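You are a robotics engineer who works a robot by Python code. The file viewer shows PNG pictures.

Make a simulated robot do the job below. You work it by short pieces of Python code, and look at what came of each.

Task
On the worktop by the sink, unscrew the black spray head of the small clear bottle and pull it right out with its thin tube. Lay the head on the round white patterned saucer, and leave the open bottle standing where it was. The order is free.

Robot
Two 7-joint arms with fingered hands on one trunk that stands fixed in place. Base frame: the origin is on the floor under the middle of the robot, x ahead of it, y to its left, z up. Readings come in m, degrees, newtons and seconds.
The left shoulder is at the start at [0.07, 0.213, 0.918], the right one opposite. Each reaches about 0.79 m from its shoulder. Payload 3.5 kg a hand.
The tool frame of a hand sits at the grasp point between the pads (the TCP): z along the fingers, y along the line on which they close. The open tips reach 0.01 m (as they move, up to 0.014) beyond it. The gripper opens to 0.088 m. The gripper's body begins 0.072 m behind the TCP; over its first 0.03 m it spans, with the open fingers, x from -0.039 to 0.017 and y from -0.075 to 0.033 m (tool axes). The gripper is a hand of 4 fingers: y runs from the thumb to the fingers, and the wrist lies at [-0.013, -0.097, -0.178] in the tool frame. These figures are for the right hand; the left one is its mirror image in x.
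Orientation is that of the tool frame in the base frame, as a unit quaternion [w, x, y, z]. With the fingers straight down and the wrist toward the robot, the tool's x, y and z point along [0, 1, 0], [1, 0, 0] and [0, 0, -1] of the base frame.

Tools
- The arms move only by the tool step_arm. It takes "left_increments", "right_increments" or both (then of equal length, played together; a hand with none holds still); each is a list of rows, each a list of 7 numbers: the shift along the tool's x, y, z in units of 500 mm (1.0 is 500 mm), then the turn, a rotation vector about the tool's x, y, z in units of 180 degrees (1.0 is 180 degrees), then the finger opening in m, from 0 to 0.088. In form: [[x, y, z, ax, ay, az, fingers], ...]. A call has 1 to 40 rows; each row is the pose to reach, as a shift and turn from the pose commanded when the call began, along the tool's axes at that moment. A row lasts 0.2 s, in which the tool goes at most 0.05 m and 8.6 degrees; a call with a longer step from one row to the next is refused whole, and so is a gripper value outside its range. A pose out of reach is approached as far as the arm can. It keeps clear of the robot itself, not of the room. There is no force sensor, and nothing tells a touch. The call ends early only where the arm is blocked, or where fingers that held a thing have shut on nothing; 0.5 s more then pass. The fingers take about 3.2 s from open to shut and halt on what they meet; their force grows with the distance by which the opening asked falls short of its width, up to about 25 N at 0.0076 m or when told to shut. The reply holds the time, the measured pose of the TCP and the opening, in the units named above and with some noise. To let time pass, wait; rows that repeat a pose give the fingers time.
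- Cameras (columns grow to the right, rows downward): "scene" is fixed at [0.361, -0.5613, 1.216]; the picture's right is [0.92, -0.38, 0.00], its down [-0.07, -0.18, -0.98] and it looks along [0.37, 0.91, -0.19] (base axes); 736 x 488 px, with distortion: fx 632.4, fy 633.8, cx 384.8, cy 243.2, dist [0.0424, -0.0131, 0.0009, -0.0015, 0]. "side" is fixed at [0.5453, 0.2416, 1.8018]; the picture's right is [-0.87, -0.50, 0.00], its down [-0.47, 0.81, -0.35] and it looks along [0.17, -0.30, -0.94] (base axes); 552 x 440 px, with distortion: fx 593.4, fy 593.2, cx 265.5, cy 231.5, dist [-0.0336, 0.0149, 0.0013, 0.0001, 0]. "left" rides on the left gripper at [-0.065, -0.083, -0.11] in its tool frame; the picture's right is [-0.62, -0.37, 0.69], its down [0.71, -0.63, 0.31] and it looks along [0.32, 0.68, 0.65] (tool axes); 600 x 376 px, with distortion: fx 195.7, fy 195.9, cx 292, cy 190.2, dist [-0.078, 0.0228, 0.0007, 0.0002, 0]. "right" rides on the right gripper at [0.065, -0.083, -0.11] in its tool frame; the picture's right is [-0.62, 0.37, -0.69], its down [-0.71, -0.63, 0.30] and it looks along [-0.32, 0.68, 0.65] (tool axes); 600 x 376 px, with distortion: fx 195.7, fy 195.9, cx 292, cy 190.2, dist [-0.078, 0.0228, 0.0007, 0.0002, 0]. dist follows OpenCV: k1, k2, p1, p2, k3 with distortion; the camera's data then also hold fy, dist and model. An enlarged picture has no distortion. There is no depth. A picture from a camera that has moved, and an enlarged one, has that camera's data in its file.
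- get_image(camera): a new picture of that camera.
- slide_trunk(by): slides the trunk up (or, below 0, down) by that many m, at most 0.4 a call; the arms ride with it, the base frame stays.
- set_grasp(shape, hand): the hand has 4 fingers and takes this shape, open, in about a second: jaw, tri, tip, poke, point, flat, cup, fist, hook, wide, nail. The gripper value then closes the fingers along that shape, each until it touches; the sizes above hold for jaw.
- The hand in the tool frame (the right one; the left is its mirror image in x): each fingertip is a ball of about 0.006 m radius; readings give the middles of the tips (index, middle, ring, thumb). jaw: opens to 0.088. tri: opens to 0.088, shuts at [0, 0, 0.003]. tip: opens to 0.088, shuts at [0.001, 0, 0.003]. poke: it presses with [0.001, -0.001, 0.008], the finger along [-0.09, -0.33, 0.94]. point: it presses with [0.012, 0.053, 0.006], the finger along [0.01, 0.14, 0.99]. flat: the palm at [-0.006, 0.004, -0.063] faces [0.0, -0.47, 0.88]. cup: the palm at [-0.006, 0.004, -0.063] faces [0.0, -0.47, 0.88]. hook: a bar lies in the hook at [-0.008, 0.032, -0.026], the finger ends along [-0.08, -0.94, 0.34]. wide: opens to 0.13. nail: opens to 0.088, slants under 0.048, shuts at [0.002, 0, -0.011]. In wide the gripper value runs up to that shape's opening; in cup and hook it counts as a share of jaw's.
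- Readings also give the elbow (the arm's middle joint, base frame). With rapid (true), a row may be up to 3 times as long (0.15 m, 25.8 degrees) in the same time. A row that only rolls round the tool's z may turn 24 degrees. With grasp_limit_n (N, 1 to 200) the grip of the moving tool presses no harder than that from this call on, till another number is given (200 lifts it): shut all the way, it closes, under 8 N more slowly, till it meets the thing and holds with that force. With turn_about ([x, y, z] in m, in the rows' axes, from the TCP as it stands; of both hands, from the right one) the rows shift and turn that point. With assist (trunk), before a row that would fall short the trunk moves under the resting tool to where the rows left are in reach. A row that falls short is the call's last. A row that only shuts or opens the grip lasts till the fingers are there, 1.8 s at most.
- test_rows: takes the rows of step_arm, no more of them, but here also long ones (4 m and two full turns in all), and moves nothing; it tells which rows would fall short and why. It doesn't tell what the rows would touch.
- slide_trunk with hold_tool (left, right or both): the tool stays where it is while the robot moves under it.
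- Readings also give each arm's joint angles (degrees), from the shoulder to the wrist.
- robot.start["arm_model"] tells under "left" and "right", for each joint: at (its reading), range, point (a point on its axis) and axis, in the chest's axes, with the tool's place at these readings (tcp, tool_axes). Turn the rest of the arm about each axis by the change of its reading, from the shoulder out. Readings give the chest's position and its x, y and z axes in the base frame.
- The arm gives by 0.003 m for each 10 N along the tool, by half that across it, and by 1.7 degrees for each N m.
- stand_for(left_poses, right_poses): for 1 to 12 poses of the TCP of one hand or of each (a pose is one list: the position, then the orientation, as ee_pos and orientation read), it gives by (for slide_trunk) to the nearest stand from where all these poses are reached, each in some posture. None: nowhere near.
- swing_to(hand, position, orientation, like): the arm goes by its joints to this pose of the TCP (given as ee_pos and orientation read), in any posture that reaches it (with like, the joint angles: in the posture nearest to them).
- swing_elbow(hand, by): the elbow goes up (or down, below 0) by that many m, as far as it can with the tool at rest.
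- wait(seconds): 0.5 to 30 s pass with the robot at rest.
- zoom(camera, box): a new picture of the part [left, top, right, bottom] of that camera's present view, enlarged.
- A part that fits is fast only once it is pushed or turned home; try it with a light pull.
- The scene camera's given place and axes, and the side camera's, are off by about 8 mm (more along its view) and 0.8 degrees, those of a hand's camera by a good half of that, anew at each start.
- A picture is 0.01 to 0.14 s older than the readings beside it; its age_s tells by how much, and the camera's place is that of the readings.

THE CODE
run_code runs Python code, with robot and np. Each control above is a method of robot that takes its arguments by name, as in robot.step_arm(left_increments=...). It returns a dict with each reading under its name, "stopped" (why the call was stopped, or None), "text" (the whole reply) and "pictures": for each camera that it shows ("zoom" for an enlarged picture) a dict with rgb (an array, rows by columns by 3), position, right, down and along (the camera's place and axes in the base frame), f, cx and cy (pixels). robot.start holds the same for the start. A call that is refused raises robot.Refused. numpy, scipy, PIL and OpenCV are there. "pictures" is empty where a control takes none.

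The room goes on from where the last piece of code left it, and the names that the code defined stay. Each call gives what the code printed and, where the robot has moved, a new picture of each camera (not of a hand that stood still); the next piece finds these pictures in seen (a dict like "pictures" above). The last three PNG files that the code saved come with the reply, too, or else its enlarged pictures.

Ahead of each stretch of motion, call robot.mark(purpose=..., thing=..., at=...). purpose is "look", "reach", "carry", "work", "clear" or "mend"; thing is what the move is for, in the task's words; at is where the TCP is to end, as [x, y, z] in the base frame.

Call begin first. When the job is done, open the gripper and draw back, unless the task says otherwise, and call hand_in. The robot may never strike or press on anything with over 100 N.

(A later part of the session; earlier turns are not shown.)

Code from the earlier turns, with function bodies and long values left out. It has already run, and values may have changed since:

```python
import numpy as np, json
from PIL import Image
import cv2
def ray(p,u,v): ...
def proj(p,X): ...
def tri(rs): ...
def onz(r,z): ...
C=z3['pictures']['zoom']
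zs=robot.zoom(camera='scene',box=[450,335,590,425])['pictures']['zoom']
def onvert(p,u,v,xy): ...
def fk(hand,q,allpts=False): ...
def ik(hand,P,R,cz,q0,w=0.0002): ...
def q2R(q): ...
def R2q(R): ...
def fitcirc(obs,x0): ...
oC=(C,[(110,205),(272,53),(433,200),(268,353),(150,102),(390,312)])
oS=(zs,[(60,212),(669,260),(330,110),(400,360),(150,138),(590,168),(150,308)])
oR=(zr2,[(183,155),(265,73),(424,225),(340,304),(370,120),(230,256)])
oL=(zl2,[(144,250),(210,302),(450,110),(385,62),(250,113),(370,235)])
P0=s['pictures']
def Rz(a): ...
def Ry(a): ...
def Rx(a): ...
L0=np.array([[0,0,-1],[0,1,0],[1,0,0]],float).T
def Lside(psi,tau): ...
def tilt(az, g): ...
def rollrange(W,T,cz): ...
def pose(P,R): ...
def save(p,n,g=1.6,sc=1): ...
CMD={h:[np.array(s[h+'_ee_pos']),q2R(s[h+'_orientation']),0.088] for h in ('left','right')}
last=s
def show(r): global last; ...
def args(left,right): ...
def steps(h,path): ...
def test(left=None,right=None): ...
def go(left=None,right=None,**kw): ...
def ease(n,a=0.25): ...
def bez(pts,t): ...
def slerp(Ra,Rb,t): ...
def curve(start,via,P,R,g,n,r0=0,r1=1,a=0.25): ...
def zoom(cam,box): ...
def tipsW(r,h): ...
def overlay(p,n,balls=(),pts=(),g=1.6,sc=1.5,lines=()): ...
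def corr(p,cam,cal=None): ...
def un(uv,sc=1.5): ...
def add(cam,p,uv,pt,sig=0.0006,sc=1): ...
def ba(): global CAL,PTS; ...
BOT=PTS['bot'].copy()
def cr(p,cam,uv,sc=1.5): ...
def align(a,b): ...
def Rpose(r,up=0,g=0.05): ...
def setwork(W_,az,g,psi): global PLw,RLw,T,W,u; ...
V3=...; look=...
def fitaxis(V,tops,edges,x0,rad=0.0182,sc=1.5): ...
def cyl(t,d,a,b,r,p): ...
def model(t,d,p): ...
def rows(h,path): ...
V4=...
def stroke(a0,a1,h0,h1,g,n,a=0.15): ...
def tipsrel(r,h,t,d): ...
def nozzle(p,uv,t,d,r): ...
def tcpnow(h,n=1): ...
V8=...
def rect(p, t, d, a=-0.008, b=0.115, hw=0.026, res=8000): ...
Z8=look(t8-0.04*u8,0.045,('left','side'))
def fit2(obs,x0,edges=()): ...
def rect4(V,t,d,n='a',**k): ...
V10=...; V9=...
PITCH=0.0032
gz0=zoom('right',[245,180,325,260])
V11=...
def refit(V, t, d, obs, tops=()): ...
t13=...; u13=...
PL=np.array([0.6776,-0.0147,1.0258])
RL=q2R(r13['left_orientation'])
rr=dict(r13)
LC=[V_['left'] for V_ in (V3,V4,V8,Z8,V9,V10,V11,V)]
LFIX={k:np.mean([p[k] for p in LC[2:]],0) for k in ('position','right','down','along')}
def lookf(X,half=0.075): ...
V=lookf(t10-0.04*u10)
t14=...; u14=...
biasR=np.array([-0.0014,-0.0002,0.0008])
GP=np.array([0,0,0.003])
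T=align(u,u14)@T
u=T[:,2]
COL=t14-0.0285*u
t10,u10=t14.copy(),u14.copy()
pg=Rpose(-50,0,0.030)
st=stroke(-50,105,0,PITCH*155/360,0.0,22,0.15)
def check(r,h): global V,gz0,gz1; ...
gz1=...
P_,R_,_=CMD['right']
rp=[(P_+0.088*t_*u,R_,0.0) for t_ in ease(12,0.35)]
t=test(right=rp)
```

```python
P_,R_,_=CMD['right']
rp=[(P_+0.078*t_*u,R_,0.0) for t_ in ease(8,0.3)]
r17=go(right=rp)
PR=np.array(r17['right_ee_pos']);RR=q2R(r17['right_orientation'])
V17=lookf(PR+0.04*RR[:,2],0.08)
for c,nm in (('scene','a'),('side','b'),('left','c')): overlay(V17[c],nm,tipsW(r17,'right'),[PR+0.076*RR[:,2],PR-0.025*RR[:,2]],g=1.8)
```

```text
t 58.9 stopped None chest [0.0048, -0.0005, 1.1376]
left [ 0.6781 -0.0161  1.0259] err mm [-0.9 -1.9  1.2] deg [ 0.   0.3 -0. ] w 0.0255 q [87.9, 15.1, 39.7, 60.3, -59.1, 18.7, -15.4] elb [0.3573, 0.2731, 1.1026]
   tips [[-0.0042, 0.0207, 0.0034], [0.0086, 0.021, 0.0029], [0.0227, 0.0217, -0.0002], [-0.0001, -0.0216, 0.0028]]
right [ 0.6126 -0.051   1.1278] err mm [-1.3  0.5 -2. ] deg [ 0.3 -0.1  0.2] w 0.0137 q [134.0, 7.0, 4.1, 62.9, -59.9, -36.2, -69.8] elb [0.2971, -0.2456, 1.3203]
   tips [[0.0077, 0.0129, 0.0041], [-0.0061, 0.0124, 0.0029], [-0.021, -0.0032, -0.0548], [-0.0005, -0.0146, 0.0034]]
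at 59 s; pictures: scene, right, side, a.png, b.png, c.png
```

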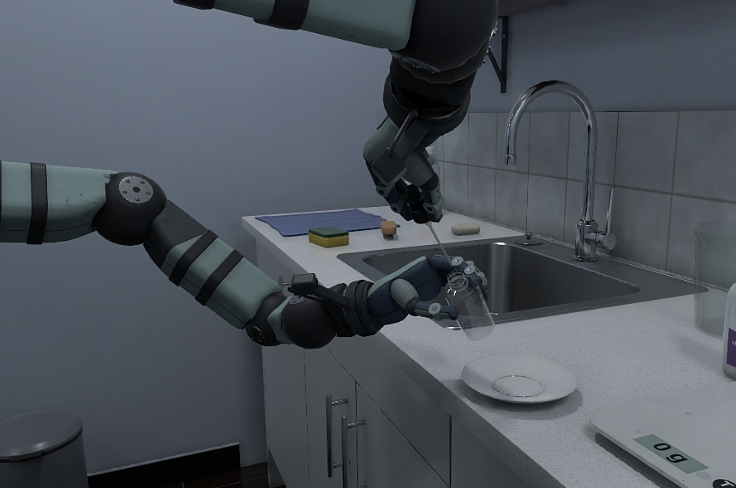

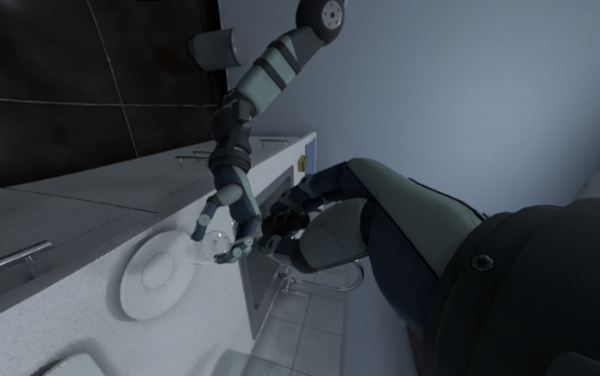

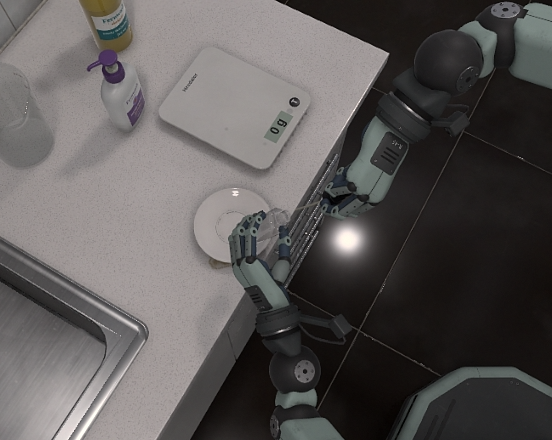

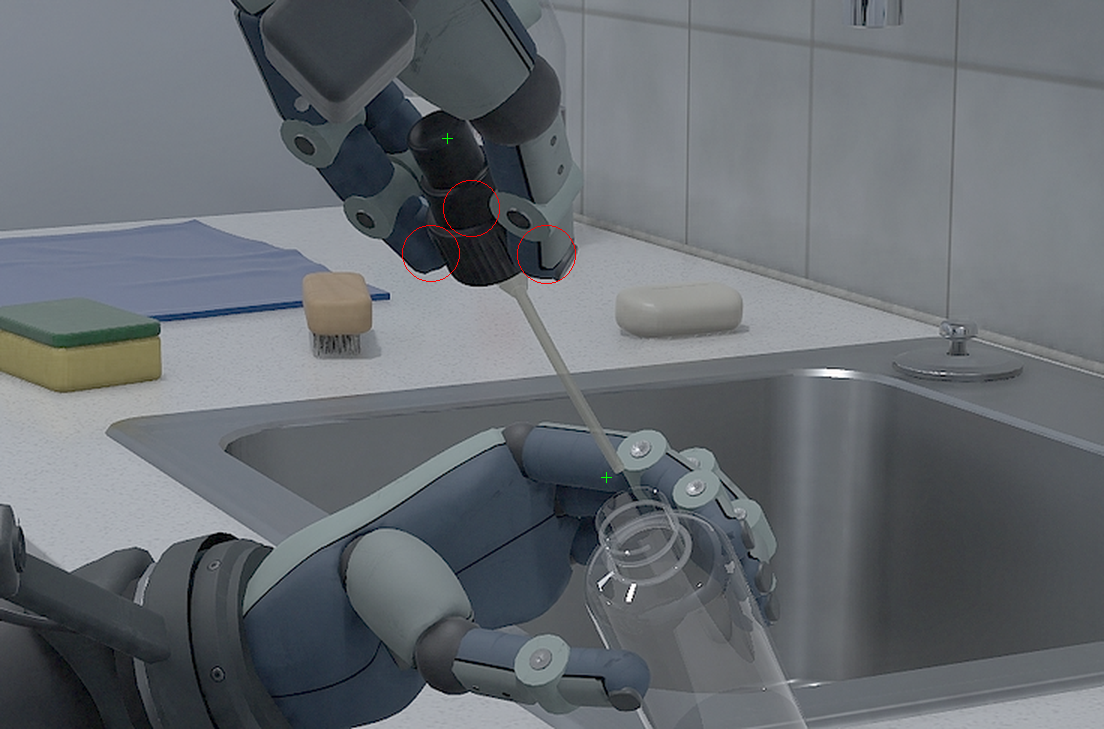

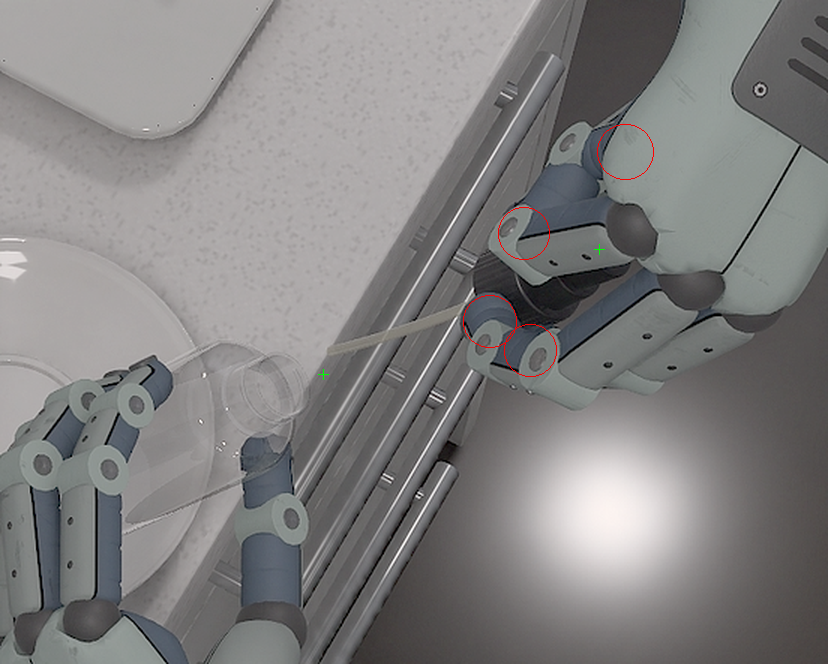

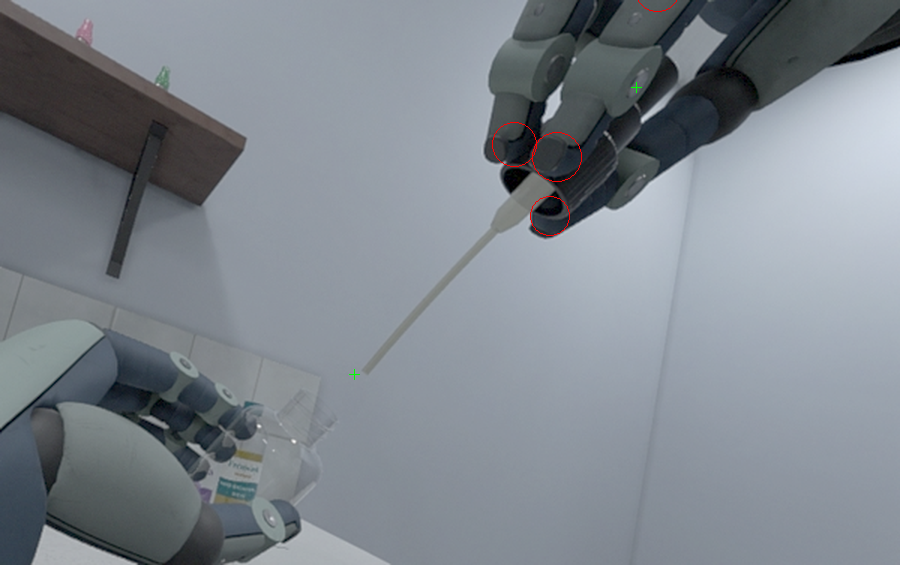

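```python
tt=tri([ray(V17['scene'],*un((618,470))),ray(V17['side'],*un((329,352))),ray(V17['left'],*un((365,372)))]);tubeR=RR.T@(tt[0]-PR);print(tt,tubeR)
for nm,o in dict(idxDIP=[('scene',(365,219))],idxPIP=[('scene',(303,144)),('left',(640,82))],thIP=[('scene',(517,217)),('left',(637,184))]).items():
    if len(o)>1:
        X=tri([ray(V17[c],*un(uv)) for c,uv in o]);print(nm,RR.T@(X[0]-PR),X[1])
ob=[(corr(oC[0],'side'),oC[1][:4]),(corr(oS[0],'scene'),oS[1]),(corr(oR[0],'right'),oR[1][:4]),(corr(oL[0],'left'),oL[1][:4])]
print('rim',fitcirc(ob,[.745,-.02,.93,.06]),fitcirc(ob[:2],[.745,-.02,.93,.06]))
print('ring',fitcirc([(corr(C,'side'),[(198,209),(346,209),(272,141),(272,278)]),(corr(zs,'scene'),[(219,265),(499,285),(340,217),(380,335)])],[.745,-.02,.917,.025]))
sc0=corr(P0['side'],'side')
for uu,vv in [(388,54),(270,253),(160,438)]: print('edge',onz(ray(sc0,uu,vv),0.912))
print('edge',onz(ray(V17['side'],*un((480,80))),0.912),onz(ray(V17['side'],*un((200,560))),0.912),onz(ray(corr(zs,'scene'),100,385),0.912))
PL=np.array([0.6778,-0.0153,1.0259]);RL=q2R(r17['left_orientation'])
ax7=np.array([0,0.607,0.795]);wr=np.array([0.013,-0.097,-0.178])
def ring(P,R,d,r,sg=1):
    th=np.linspace(0,2*np.pi,48)[:,None];e1=np.array([1.,0,0]);e2=np.cross(ax7,e1)
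    return P+((wr*[sg,1,1]+d*ax7)+r*(np.cos(th)*e1+np.sin(th)*e2))@R.T
Vf=look(PL+RL@np.array([0.01,-0.035,-0.09]),0.08,('scene','side'))
for c,nm in (('scene','a'),('side','b')): overlay(Vf[c],nm,lines=[ring(PL,RL,d,0.036) for d in (0.065,0.088)],g=1.9)
Vb=lookf(t14-0.06*u14);rect4(Vb,t14,u14,'c',b=0.125)
```

```text
(array([ 0.6524, -0.0358,  1.0681]), [0.0005, 0.0005, 0.0002]) [-0.0012 -0.0045  0.0731]
idxPIP [ 0.0135  0.0229 -0.0202] [0.0101, 0.0101]
thIP [ 0.0071 -0.0223 -0.016 ] [0.0001, 0.0001]
rim (array([ 0.746 , -0.0194,  0.9274,  0.0632]), np.float64(0.0015755478935988443)) (array([ 0.7459, -0.0194,  0.9274,  0.0631]), np.float64(0.001499091186518406))
ring (array([ 0.746 , -0.0193,  0.9163,  0.0292]), np.float64(0.0003264209880433355))
edge [ 0.6777 -0.4453  0.912 ]
edge [ 0.6753 -0.0112  0.912 ]
edge [0.6739 0.3067 0.912 ]
edge [ 0.68   -0.1997  0.912 ] [ 0.6776 -0.0185  0.912 ] [ 0.6745 -0.0342  0.912 ]
at 59 s; pictures: a.png, b.png, c.png
```

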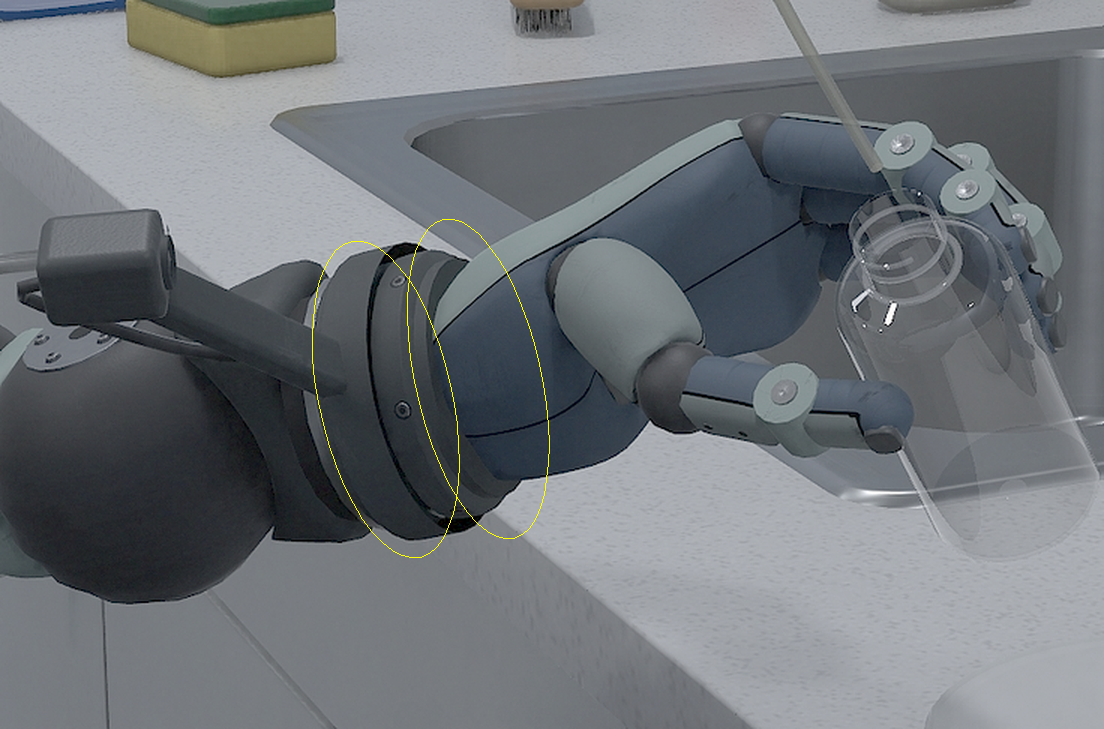

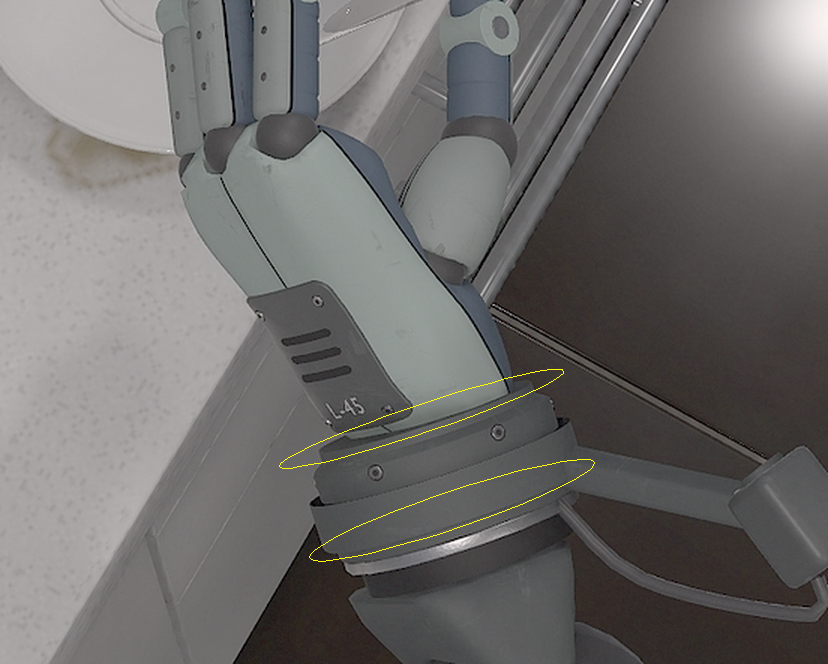

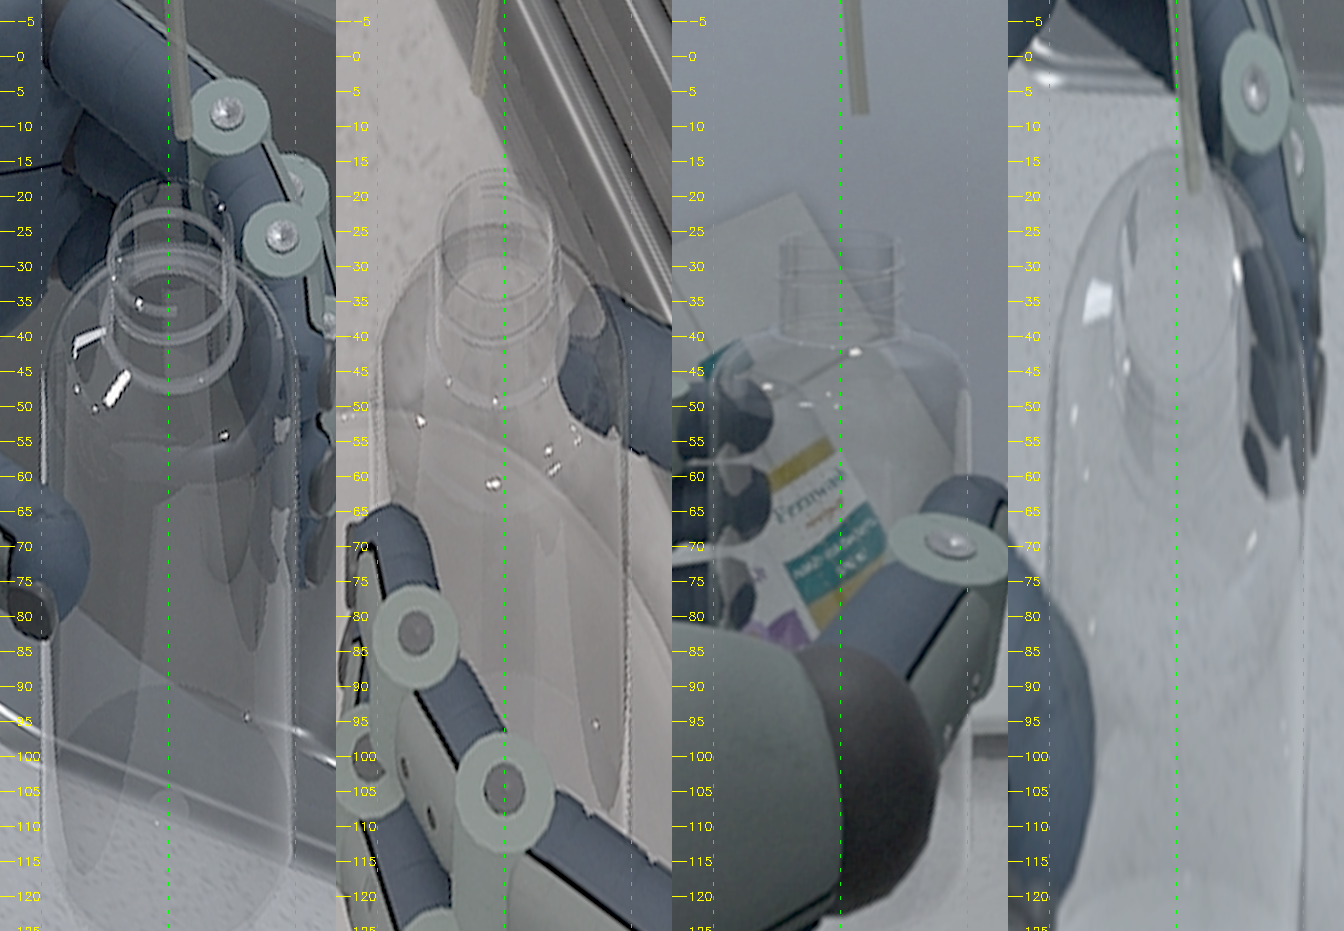

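```python
SC=np.array([0.746,-0.0194])
def surf(X):
    r=np.linalg.norm(X[...,:2]-SC,axis=-1)
    z=0.916+0.0125*(np.clip(r-0.029,0,0.033)/0.033)**1.2
    return np.where(r<0.0645,z,np.where(X[...,0]>0.672,0.912,0.0))
rng=np.random.default_rng(0);S=rng.normal(size=(300,3));S/=np.linalg.norm(S,axis=1)[:,None]
th=np.linspace(0,2*np.pi,24)
def disc(c,r=0.0063,w=0.0066): return np.concatenate([np.array(c)+np.c_[np.full(24,k*w),r*np.cos(th),r*np.sin(th)] for k in(-1,1)])
def caps(a,b,r): return np.concatenate([np.array(a)+(np.array(b)-a)*k+r*S for k in np.linspace(0,1,6)])
def handpts(o):
    I=[np.array(x) for x in([.0077,.013+o,.004],[.008,.0245+o*.8,-.003],[.009,.0335+o*.6,-.02],[.011,.024,-.057])]
    Th=[np.array(x) for x in([0,-.015-o,.003],[.0005,-.0223-o*.8,-.014],[.003,-.027-o*.5,-.038],[.005,-.025,-.08])]
    return np.concatenate([caps(I[0],I[1],.006),disc(I[1]),caps(I[1],I[2],.0063),disc(I[2],.007,.007),caps(I[2],I[3],.0075),caps(Th[0],Th[1],.0063),disc(Th[1],.007),caps(Th[1],Th[2],.0075),Th[2]+.0095*S,caps(Th[2]+[0,0,-.015],Th[3],.0125),ring(np.zeros(3),np.eye(3),.07,.034,-1)])
HP=np.concatenate([handpts(0),handpts(0.009)])
colpts=np.concatenate([np.c_[.011*np.cos(th),.011*np.sin(th),np.full(24,z)] for z in(-.004,.009)])
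def Rlay(psi,beta,phi): return Rz(psi)@Ry(beta)@L0@Rz(phi)
for rc in (0.025,0.03,0.035,0.04,0.045):
    best=None
    for beta in range(6,24,1):
        for phi in (0,5,10,15,20):
            R=Rlay(0,beta,phi);P=np.r_[SC[0]-rc,SC[1],0]-R@GP
            def need(pts): X=P+pts@R.T;return (surf(X)-X[:,2]).max()
            zh=need(HP)+0.0015;zt=need(tubeR[None])+0.0013+0.0005;zc=need(colpts);z=max(zh,zt)
            if best is None or z-zc<best[0]: best=(z-zc,beta,phi,z,zh-z,zt-z)
    print(rc,np.array(best))
for psi in (0,-15,-30):
    R=Rlay(psi,14,10);P=np.r_[SC-0.036*Rz(psi)[:2,0],0.938]
    print(psi,ik('right',P,R,1.138,np.array(last['right_joint angles'])),'cam',P+R@[.065,-.083,-.11]);print(robot.stand_for(right_poses=[pose(P,R)])['text'])
```

```text
0.025 [ 0.0099 13.     10.      0.9379 -0.0002  0.    ]
0.03 [ 0.0099 15.      5.      0.9381  0.     -0.0002]
0.035 [ 0.0084 16.      5.      0.9382  0.     -0.0009]
0.04 [ 0.0073 17.     10.      0.939   0.     -0.0011]
0.045 [ 0.0046 17.     10.      0.9384  0.     -0.0005]
0 (array([ 105.0119,   -3.6073,    4.5555,   71.1718,  -42.0557,   39.1948,
       -110.6721]), np.float64(7.625615304695183e-06), np.float64(0.017586728949997563)) cam [ 0.5843 -0.0899  0.8885]
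by: -0.1
-15 (array([108.498 ,  -9.7844,  14.3235,  76.3764, -10.3997,  50.5756,
       -92.9665]), np.float64(8.648009177108511e-06), np.float64(0.021959426823668873)) cam [ 0.5716 -0.0456  0.8885]
by: -0.1
-30 (array([105.4197, -20.1674,  21.2587,  66.677 ,  28.9101,  47.3835,
       -65.9022]), np.float64(1.36492452672377e-05), np.float64(0.02862972744994561)) cam [0.5707 0.0004 0.8885]
by: -0.1
at 59 s; pictures: scene, side
```

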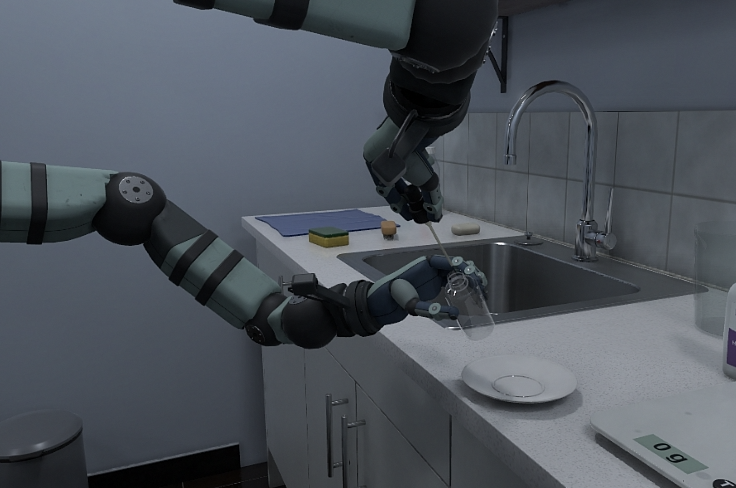

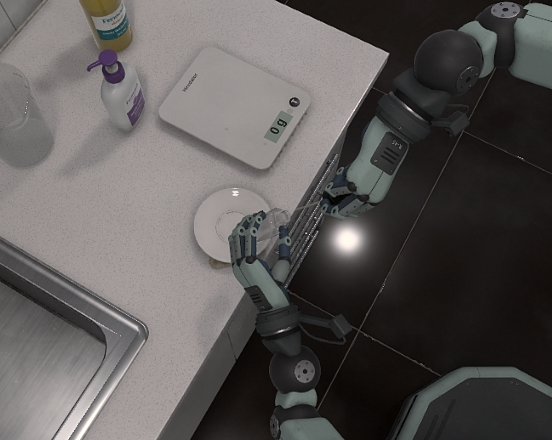

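```python
bL=np.array([0.0486,-0.0014,0.0014])
RLp=Lside(-40,2)@Rz(1.0)
print('bottle axis',RLp@np.array([-0.999,0.017,0.04]))
biasL=np.array([-0.0013,-0.0006,0.0016])
PLp=BOT+[0,0,0.001]-RLp@bL-biasL
RRp=Rlay(-5,16,8);PRp=np.r_[SC-0.037*Rz(-5)[:2,0],0.938]-RRp@GP-biasR
n=18
hl=PLp+[0,0,0.012];hr=PRp+[0,0,0.014]
lp=curve(CMD['left'],[CMD['left'][0]+[0.04,0.04,0.0],hl+[0,0,0.06]],hl,RLp,0.0,14,r1=0.85);lp+=[lp[-1]]*(n-14)
rp=[tuple(CMD['right'])]*2+curve(CMD['right'],[CMD['right'][0]+[0.01,-0.02,-0.02],hr+[0,0,0.07]],hr,RRp,0.0,n-2,r1=0.8,a=0.3)
LP=np.array([[-.036,0,.004],[.0486,0,0],[0,-.022,0],[0,-.035,-.04],[-.065,-.083,-.12],[.013,-.05,-.115],[.013,-.097,-.178]])
RP=np.array([tubeR,[0,0,.04],[0,0,0],[.009,.034,-.02],[.065,-.083,-.12],[-.013,-.05,-.115],[-.013,-.097,-.178]])
print('gap',[round(float(np.linalg.norm((l[0]+LP@l[1].T)[:,None]-(r[0]+RP@r[1].T)[None],axis=2).min()),3) for l,r in zip(lp,rp)])
print('left low',[round(float(min((X[:,2]-surf(X)).min() for X in (ring(P,R,.07,.034),(P+R@bL)[None]))),3) for P,R,g in lp])
t=test(left=lp+[(PLp,RLp,0)],right=rp+[(PRp,RRp,0)])
```

```text
bottle axis [ 0.0571 -0.0484  0.9971]
gap [0.022, 0.028, 0.042, 0.064, 0.091, 0.117, 0.137, 0.152, 0.162, 0.162, 0.161, 0.158, 0.156, 0.153, 0.149, 0.148, 0.148, 0.149]
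left low [0.063, 0.063, 0.062, 0.057, 0.067, 0.065, 0.062, 0.057, 0.05, 0.041, 0.031, 0.021, 0.014, 0.011, 0.011, 0.011, 0.011, 0.011]
left 19 rows, max step (np.float64(0.0272), np.float64(5.38))
right 19 rows, max step (np.float64(0.0228), np.float64(5.51))
every row is in reach
left fingertips at the last pose, as now bent (base frame): [[0.825, 0.167, 0.967], [0.825, 0.168, 0.953], [0.823, 0.171, 0.939], [0.797, 0.136, 0.961]]
right fingertips at the last pose, as now bent (base frame): [[0.711, -0.001, 0.931], [0.714, -0.004, 0.946], [0.659, -0.018, 0.973], [0.708, -0.03, 0.936]]
at 59 s; pictures: scene, side
```

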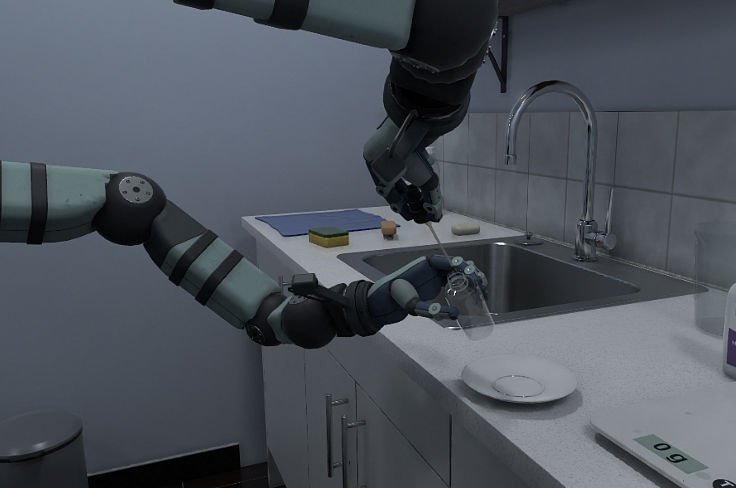

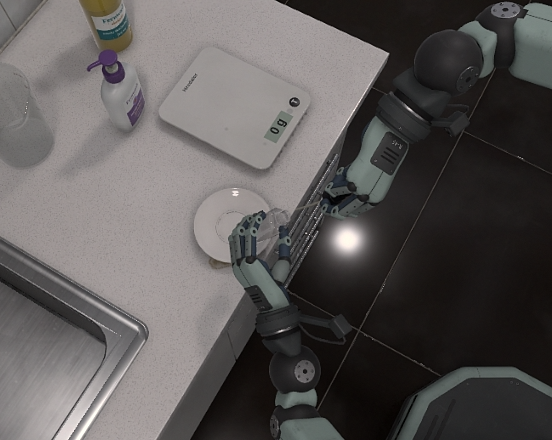

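```python
robot.mark(purpose='carry',thing='black spray head to the saucer, open bottle back to its place',at=PRp.tolist())
r18=go(left=lp,right=rp)
PR=CMD['right'][0]+biasR;RR=CMD['right'][1];PL=CMD['left'][0]+biasL;RL=CMD['left'][1]
Va=look(np.r_[SC,0.94]-[0.015,0,0],0.055,('scene',));Va.update(look(np.r_[SC,0.94]-[0.015,0,0],0.075,('side',)))
rr=dict(r18);rr['right_ee_pos']=PR;rr['left_ee_pos']=PL
for c,nm in (('scene','a'),('side','b')): overlay(Va[c],nm,tipsW(rr,'right'),[PR+RR@tubeR],g=1.6)
Vb=look(BOT+[-0.03,0,0.04],0.07,('scene',))
ub=RL@np.array([-0.999,0.017,0.04]);tb=PL+RL@bL+0.1068*ub
overlay(Vb['scene'],'c',tipsW(rr,'left'),[BOT],lines=cyl(tb,ub,0.044,0.1062,0.0182,Vb['scene']))
```

```text
t 63.4 stopped None chest [0.0051, 0.0007, 1.1388]
left [0.8098 0.1515 0.9736] err mm [-1.3 -1.5  1.5] deg [0.  0.1 0.1] w 0.0254 q [81.5, 18.5, 59.2, 44.8, -20.1, 28.4, 17.4] elb [0.3545, 0.2832, 1.0831]
   tips [[-0.0042, 0.0207, 0.0034], [0.0086, 0.021, 0.0029], [0.0227, 0.0217, -0.0002], [-0.0001, -0.0216, 0.0028]]
right [ 0.7079 -0.0152  0.953 ] err mm [0.2 0.5 1. ] deg [ 0.2 -0.1  0.2] w 0.0136 q [112.7, -10.0, 2.7, 78.3, -30.6, 44.0, -98.0] elb [0.349, -0.1621, 1.2248]
   tips [[0.0077, 0.0129, 0.0041], [-0.0061, 0.0124, 0.0029], [-0.021, -0.0032, -0.0548], [-0.0005, -0.0146, 0.0034]]
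at 63 s; pictures: scene, right, left, side, a.png, b.png, c.png
```

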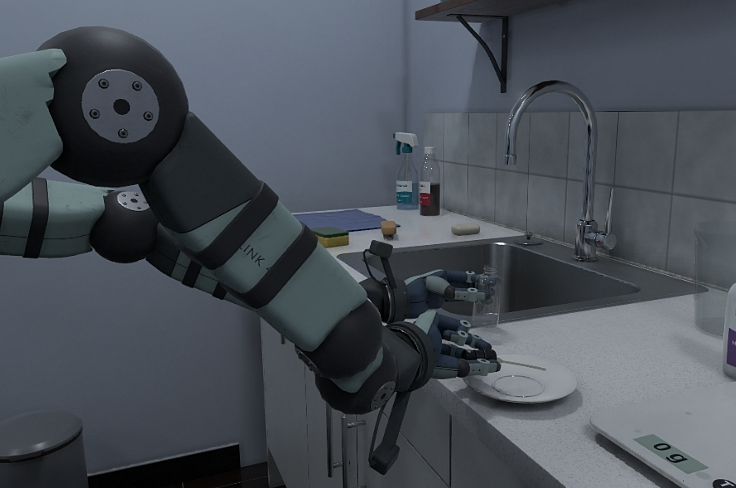

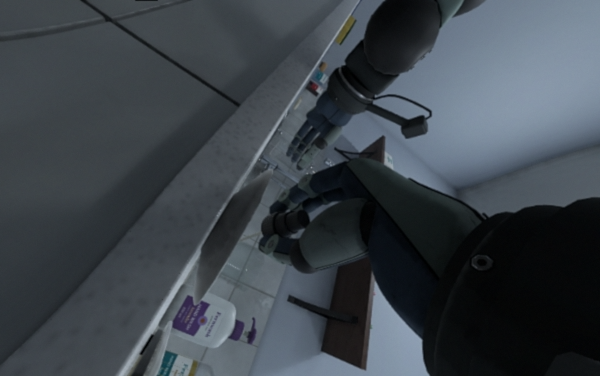

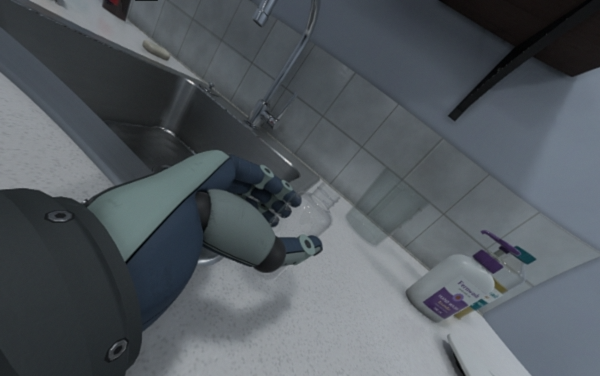

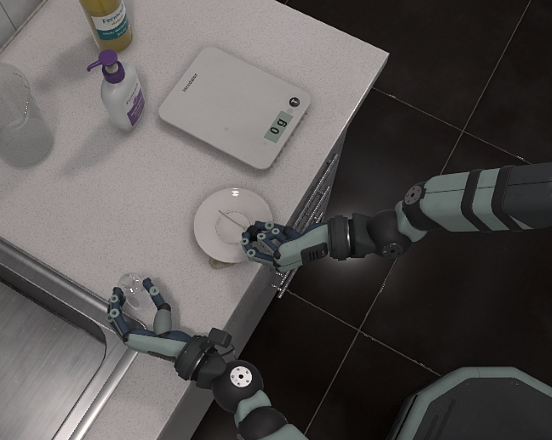

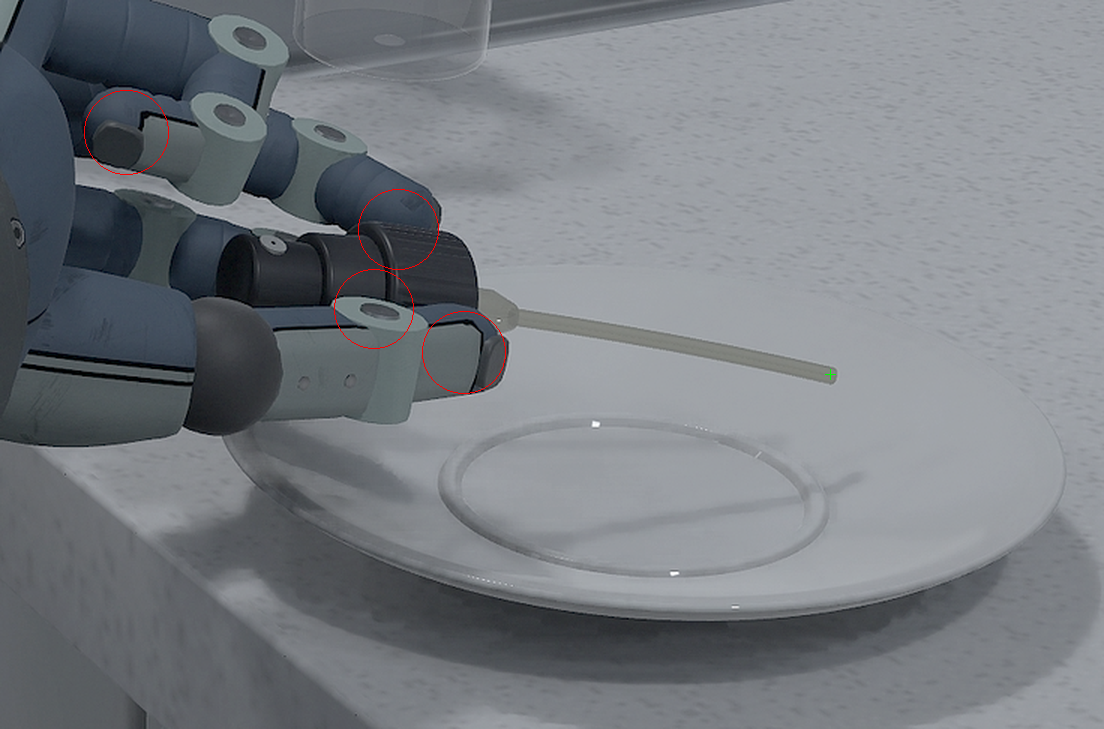

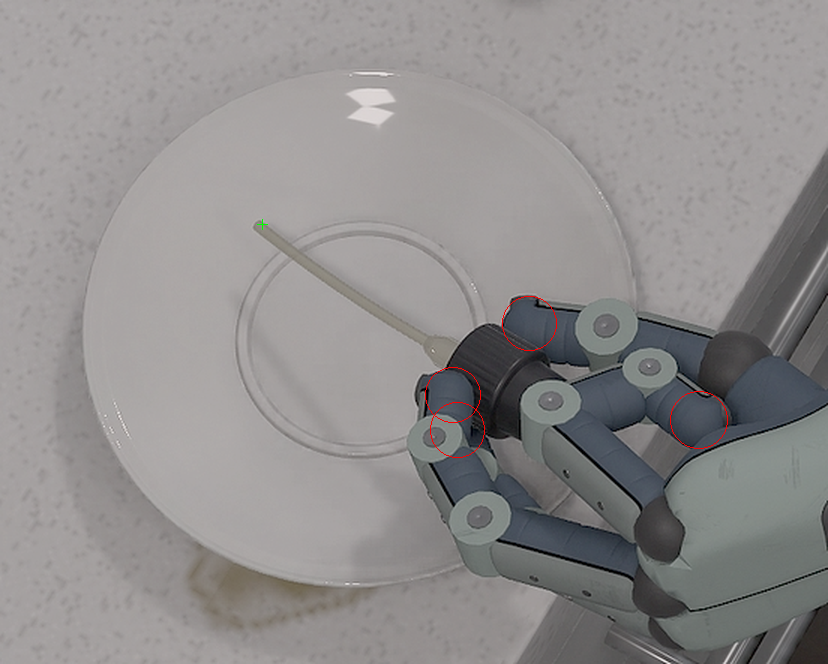

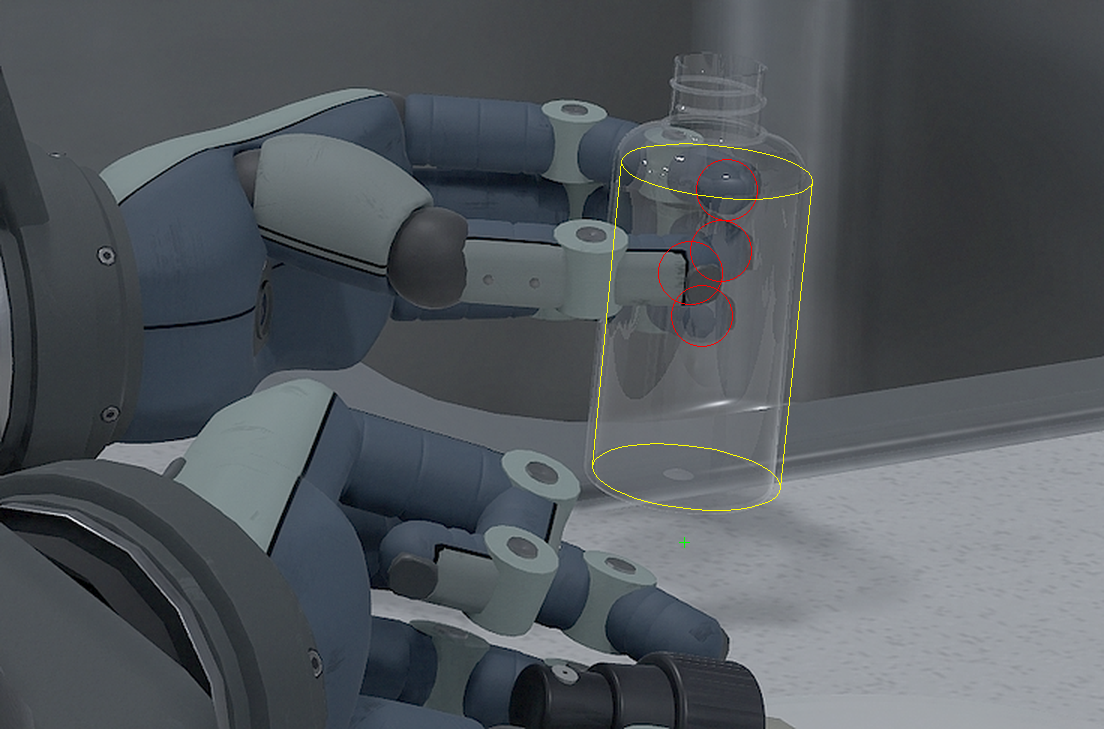

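```python
lp=curve(CMD['left'],[],CMD['left'][0]+[0.0008,0,-0.0127],RLp,0.0,4,a=0.35)
rp=curve(CMD['right'],[],CMD['right'][0]+[0,0,-0.0148],RRp,0.0,4,a=0.35)
r19=go(left=lp,right=rp)
Va=look(np.r_[SC,0.93]-[0.015,0,0],0.055,('scene',));Va.update(look(np.r_[SC,0.93]-[0.045,0,0],0.035,('right',)))
for c,nm in (('scene','a'),('right','b')): overlay(Va[c],nm,g=1.7)
Vb=look(BOT+[-0.03,0,0.04],0.07,('scene',));overlay(Vb['scene'],'c',[],[BOT])
```

```text
t 64.5 stopped None chest [0.005, 0.0007, 1.1389]
left [0.8103 0.1529 0.9594] err mm [-1.6 -0.1  0. ] deg [0.1 0.  0.3] w 0.0254 q [79.5, 17.0, 58.7, 41.3, -21.3, 27.4, 18.1] elb [0.3521, 0.2729, 1.0705]
   tips [[-0.0042, 0.0207, 0.0034], [0.0086, 0.021, 0.0029], [0.0216, 0.022, -0.0002], [-0.0001, -0.0216, 0.0028]]
right [ 0.7068 -0.0164  0.9372] err mm [-0.9 -0.7 -0. ] deg [ 0.2 -0.1  0.2] w 0.0136 q [110.1, -10.2, 1.9, 76.7, -31.2, 44.8, -98.3] elb [0.3537, -0.1621, 1.2102]
   tips [[0.0077, 0.0129, 0.0041], [-0.0061, 0.0124, 0.0029], [-0.021, -0.0032, -0.0548], [-0.0005, -0.0146, 0.0034]]
at 65 s; pictures: scene, right, left, side, a.png, b.png, c.png
```

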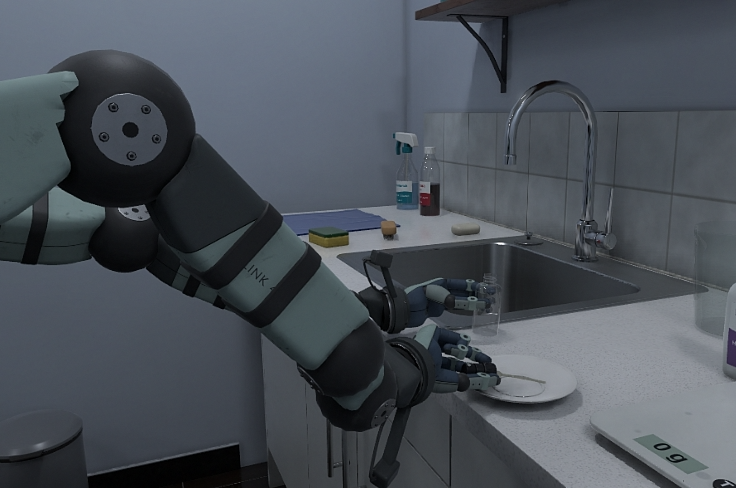

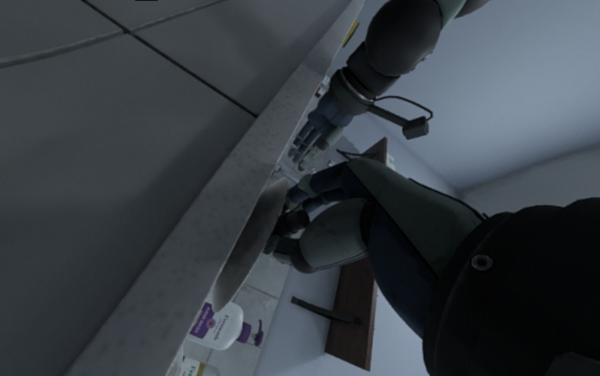

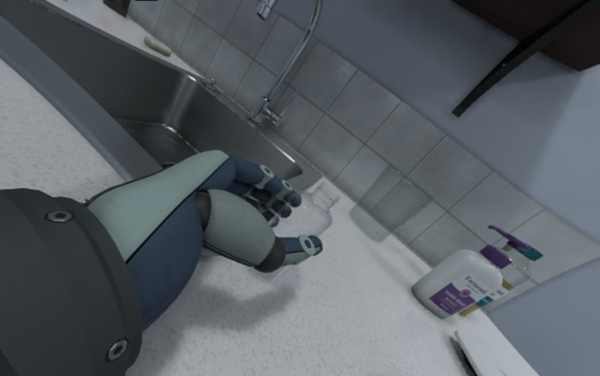

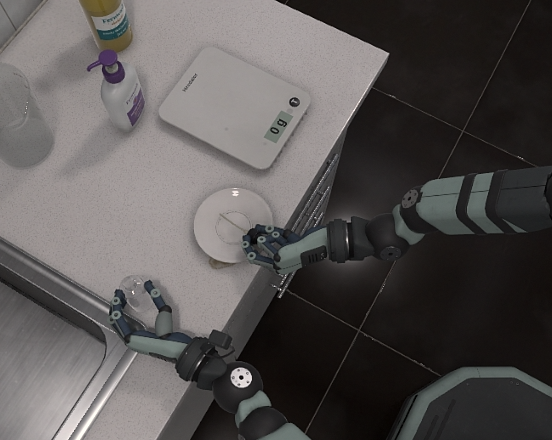

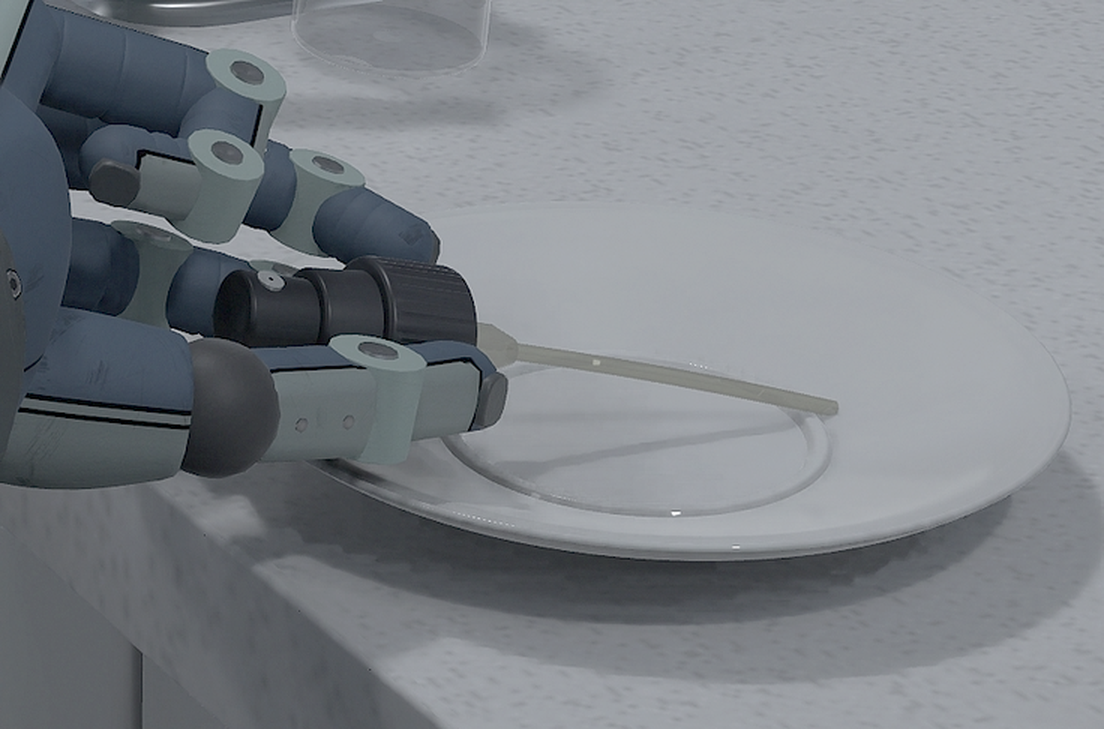

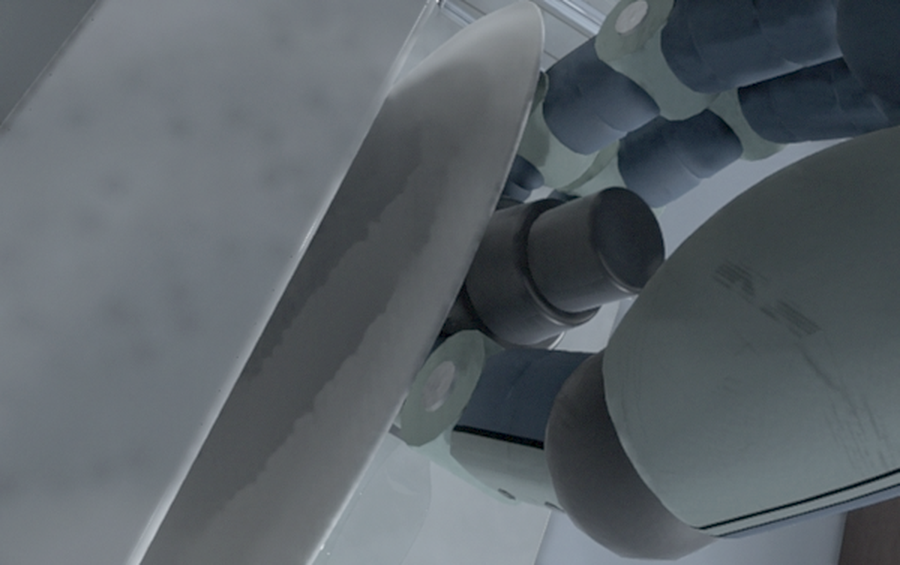

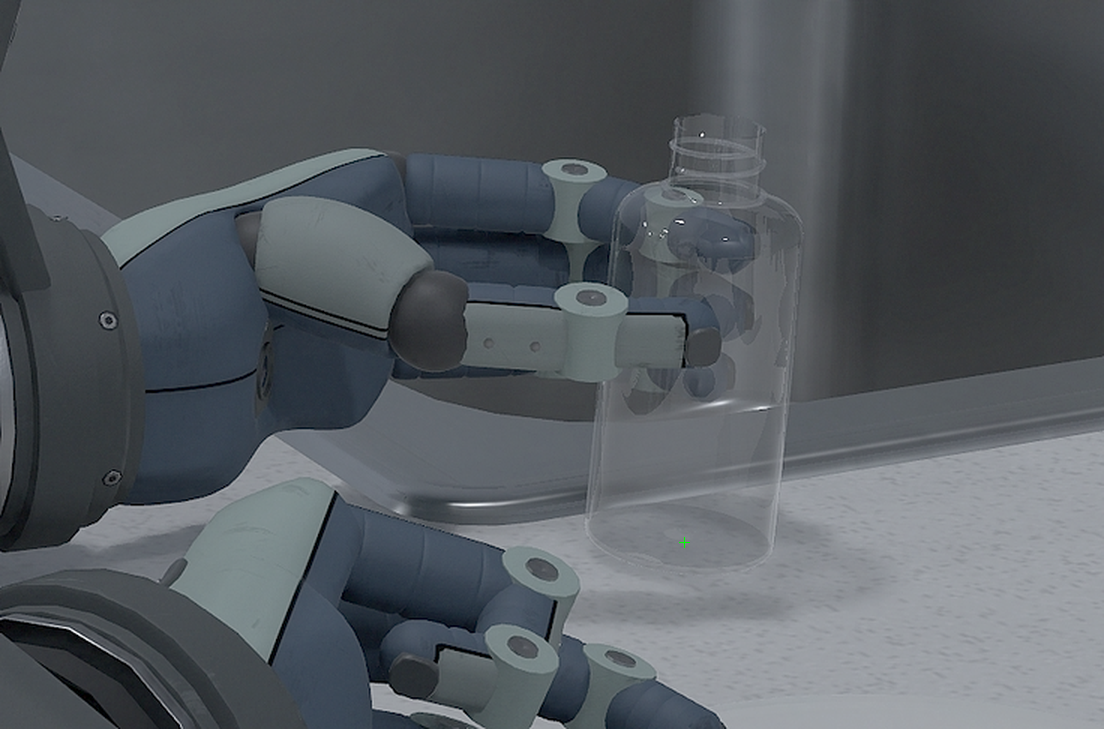

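```python
robot.mark(purpose='clear',thing='black spray head and open bottle',at=(CMD['right'][0]+[-0.13,-0.04,0.11]).tolist())
l,r_=CMD['left'],CMD['right']
r20=go(left=[(l[0],l[1],0.064)],right=[(r_[0],r_[1],0.036)])
Va=look(np.r_[SC,0.93]-[0.015,0,0],0.055,('scene',));Va.update(look(np.r_[SC,0.94]-[0.015,0,0],0.075,('side',)))
for c,nm in (('scene','a'),('side','b')): overlay(Va[c],nm,g=1.7)
Vb=look(BOT+[-0.02,0,0.04],0.07,('side',));overlay(Vb['side'],'c',[],[BOT])
```

```text
t 66.3 stopped None chest [0.005, 0.0007, 1.1388]
left [0.8103 0.1529 0.9589] err mm [-1.6 -0.1 -0.5] deg [-0.   0.1  0.3] w 0.0636 q [79.5, 17.0, 58.7, 41.3, -21.2, 27.5, 18.1] elb [0.3521, 0.2729, 1.0705]
   tips [[-0.005, 0.038, 0.0041], [0.0091, 0.0393, 0.003], [0.023, 0.0387, -0.0005], [-0.0007, -0.0392, 0.0021]]
right [ 0.7069 -0.0165  0.9373] err mm [-0.8 -0.8  0.1] deg [ 0.2 -0.1  0.2] w 0.0361 q [110.1, -10.2, 1.9, 76.7, -31.1, 44.8, -98.3] elb [0.3537, -0.1621, 1.2102]
   tips [[0.0078, 0.0237, 0.0036], [-0.0068, 0.0247, 0.0033], [-0.021, -0.0057, -0.0472], [0.0001, -0.0242, 0.0017]]
at 66 s; pictures: scene, right, left, side, a.png, b.png, c.png
```

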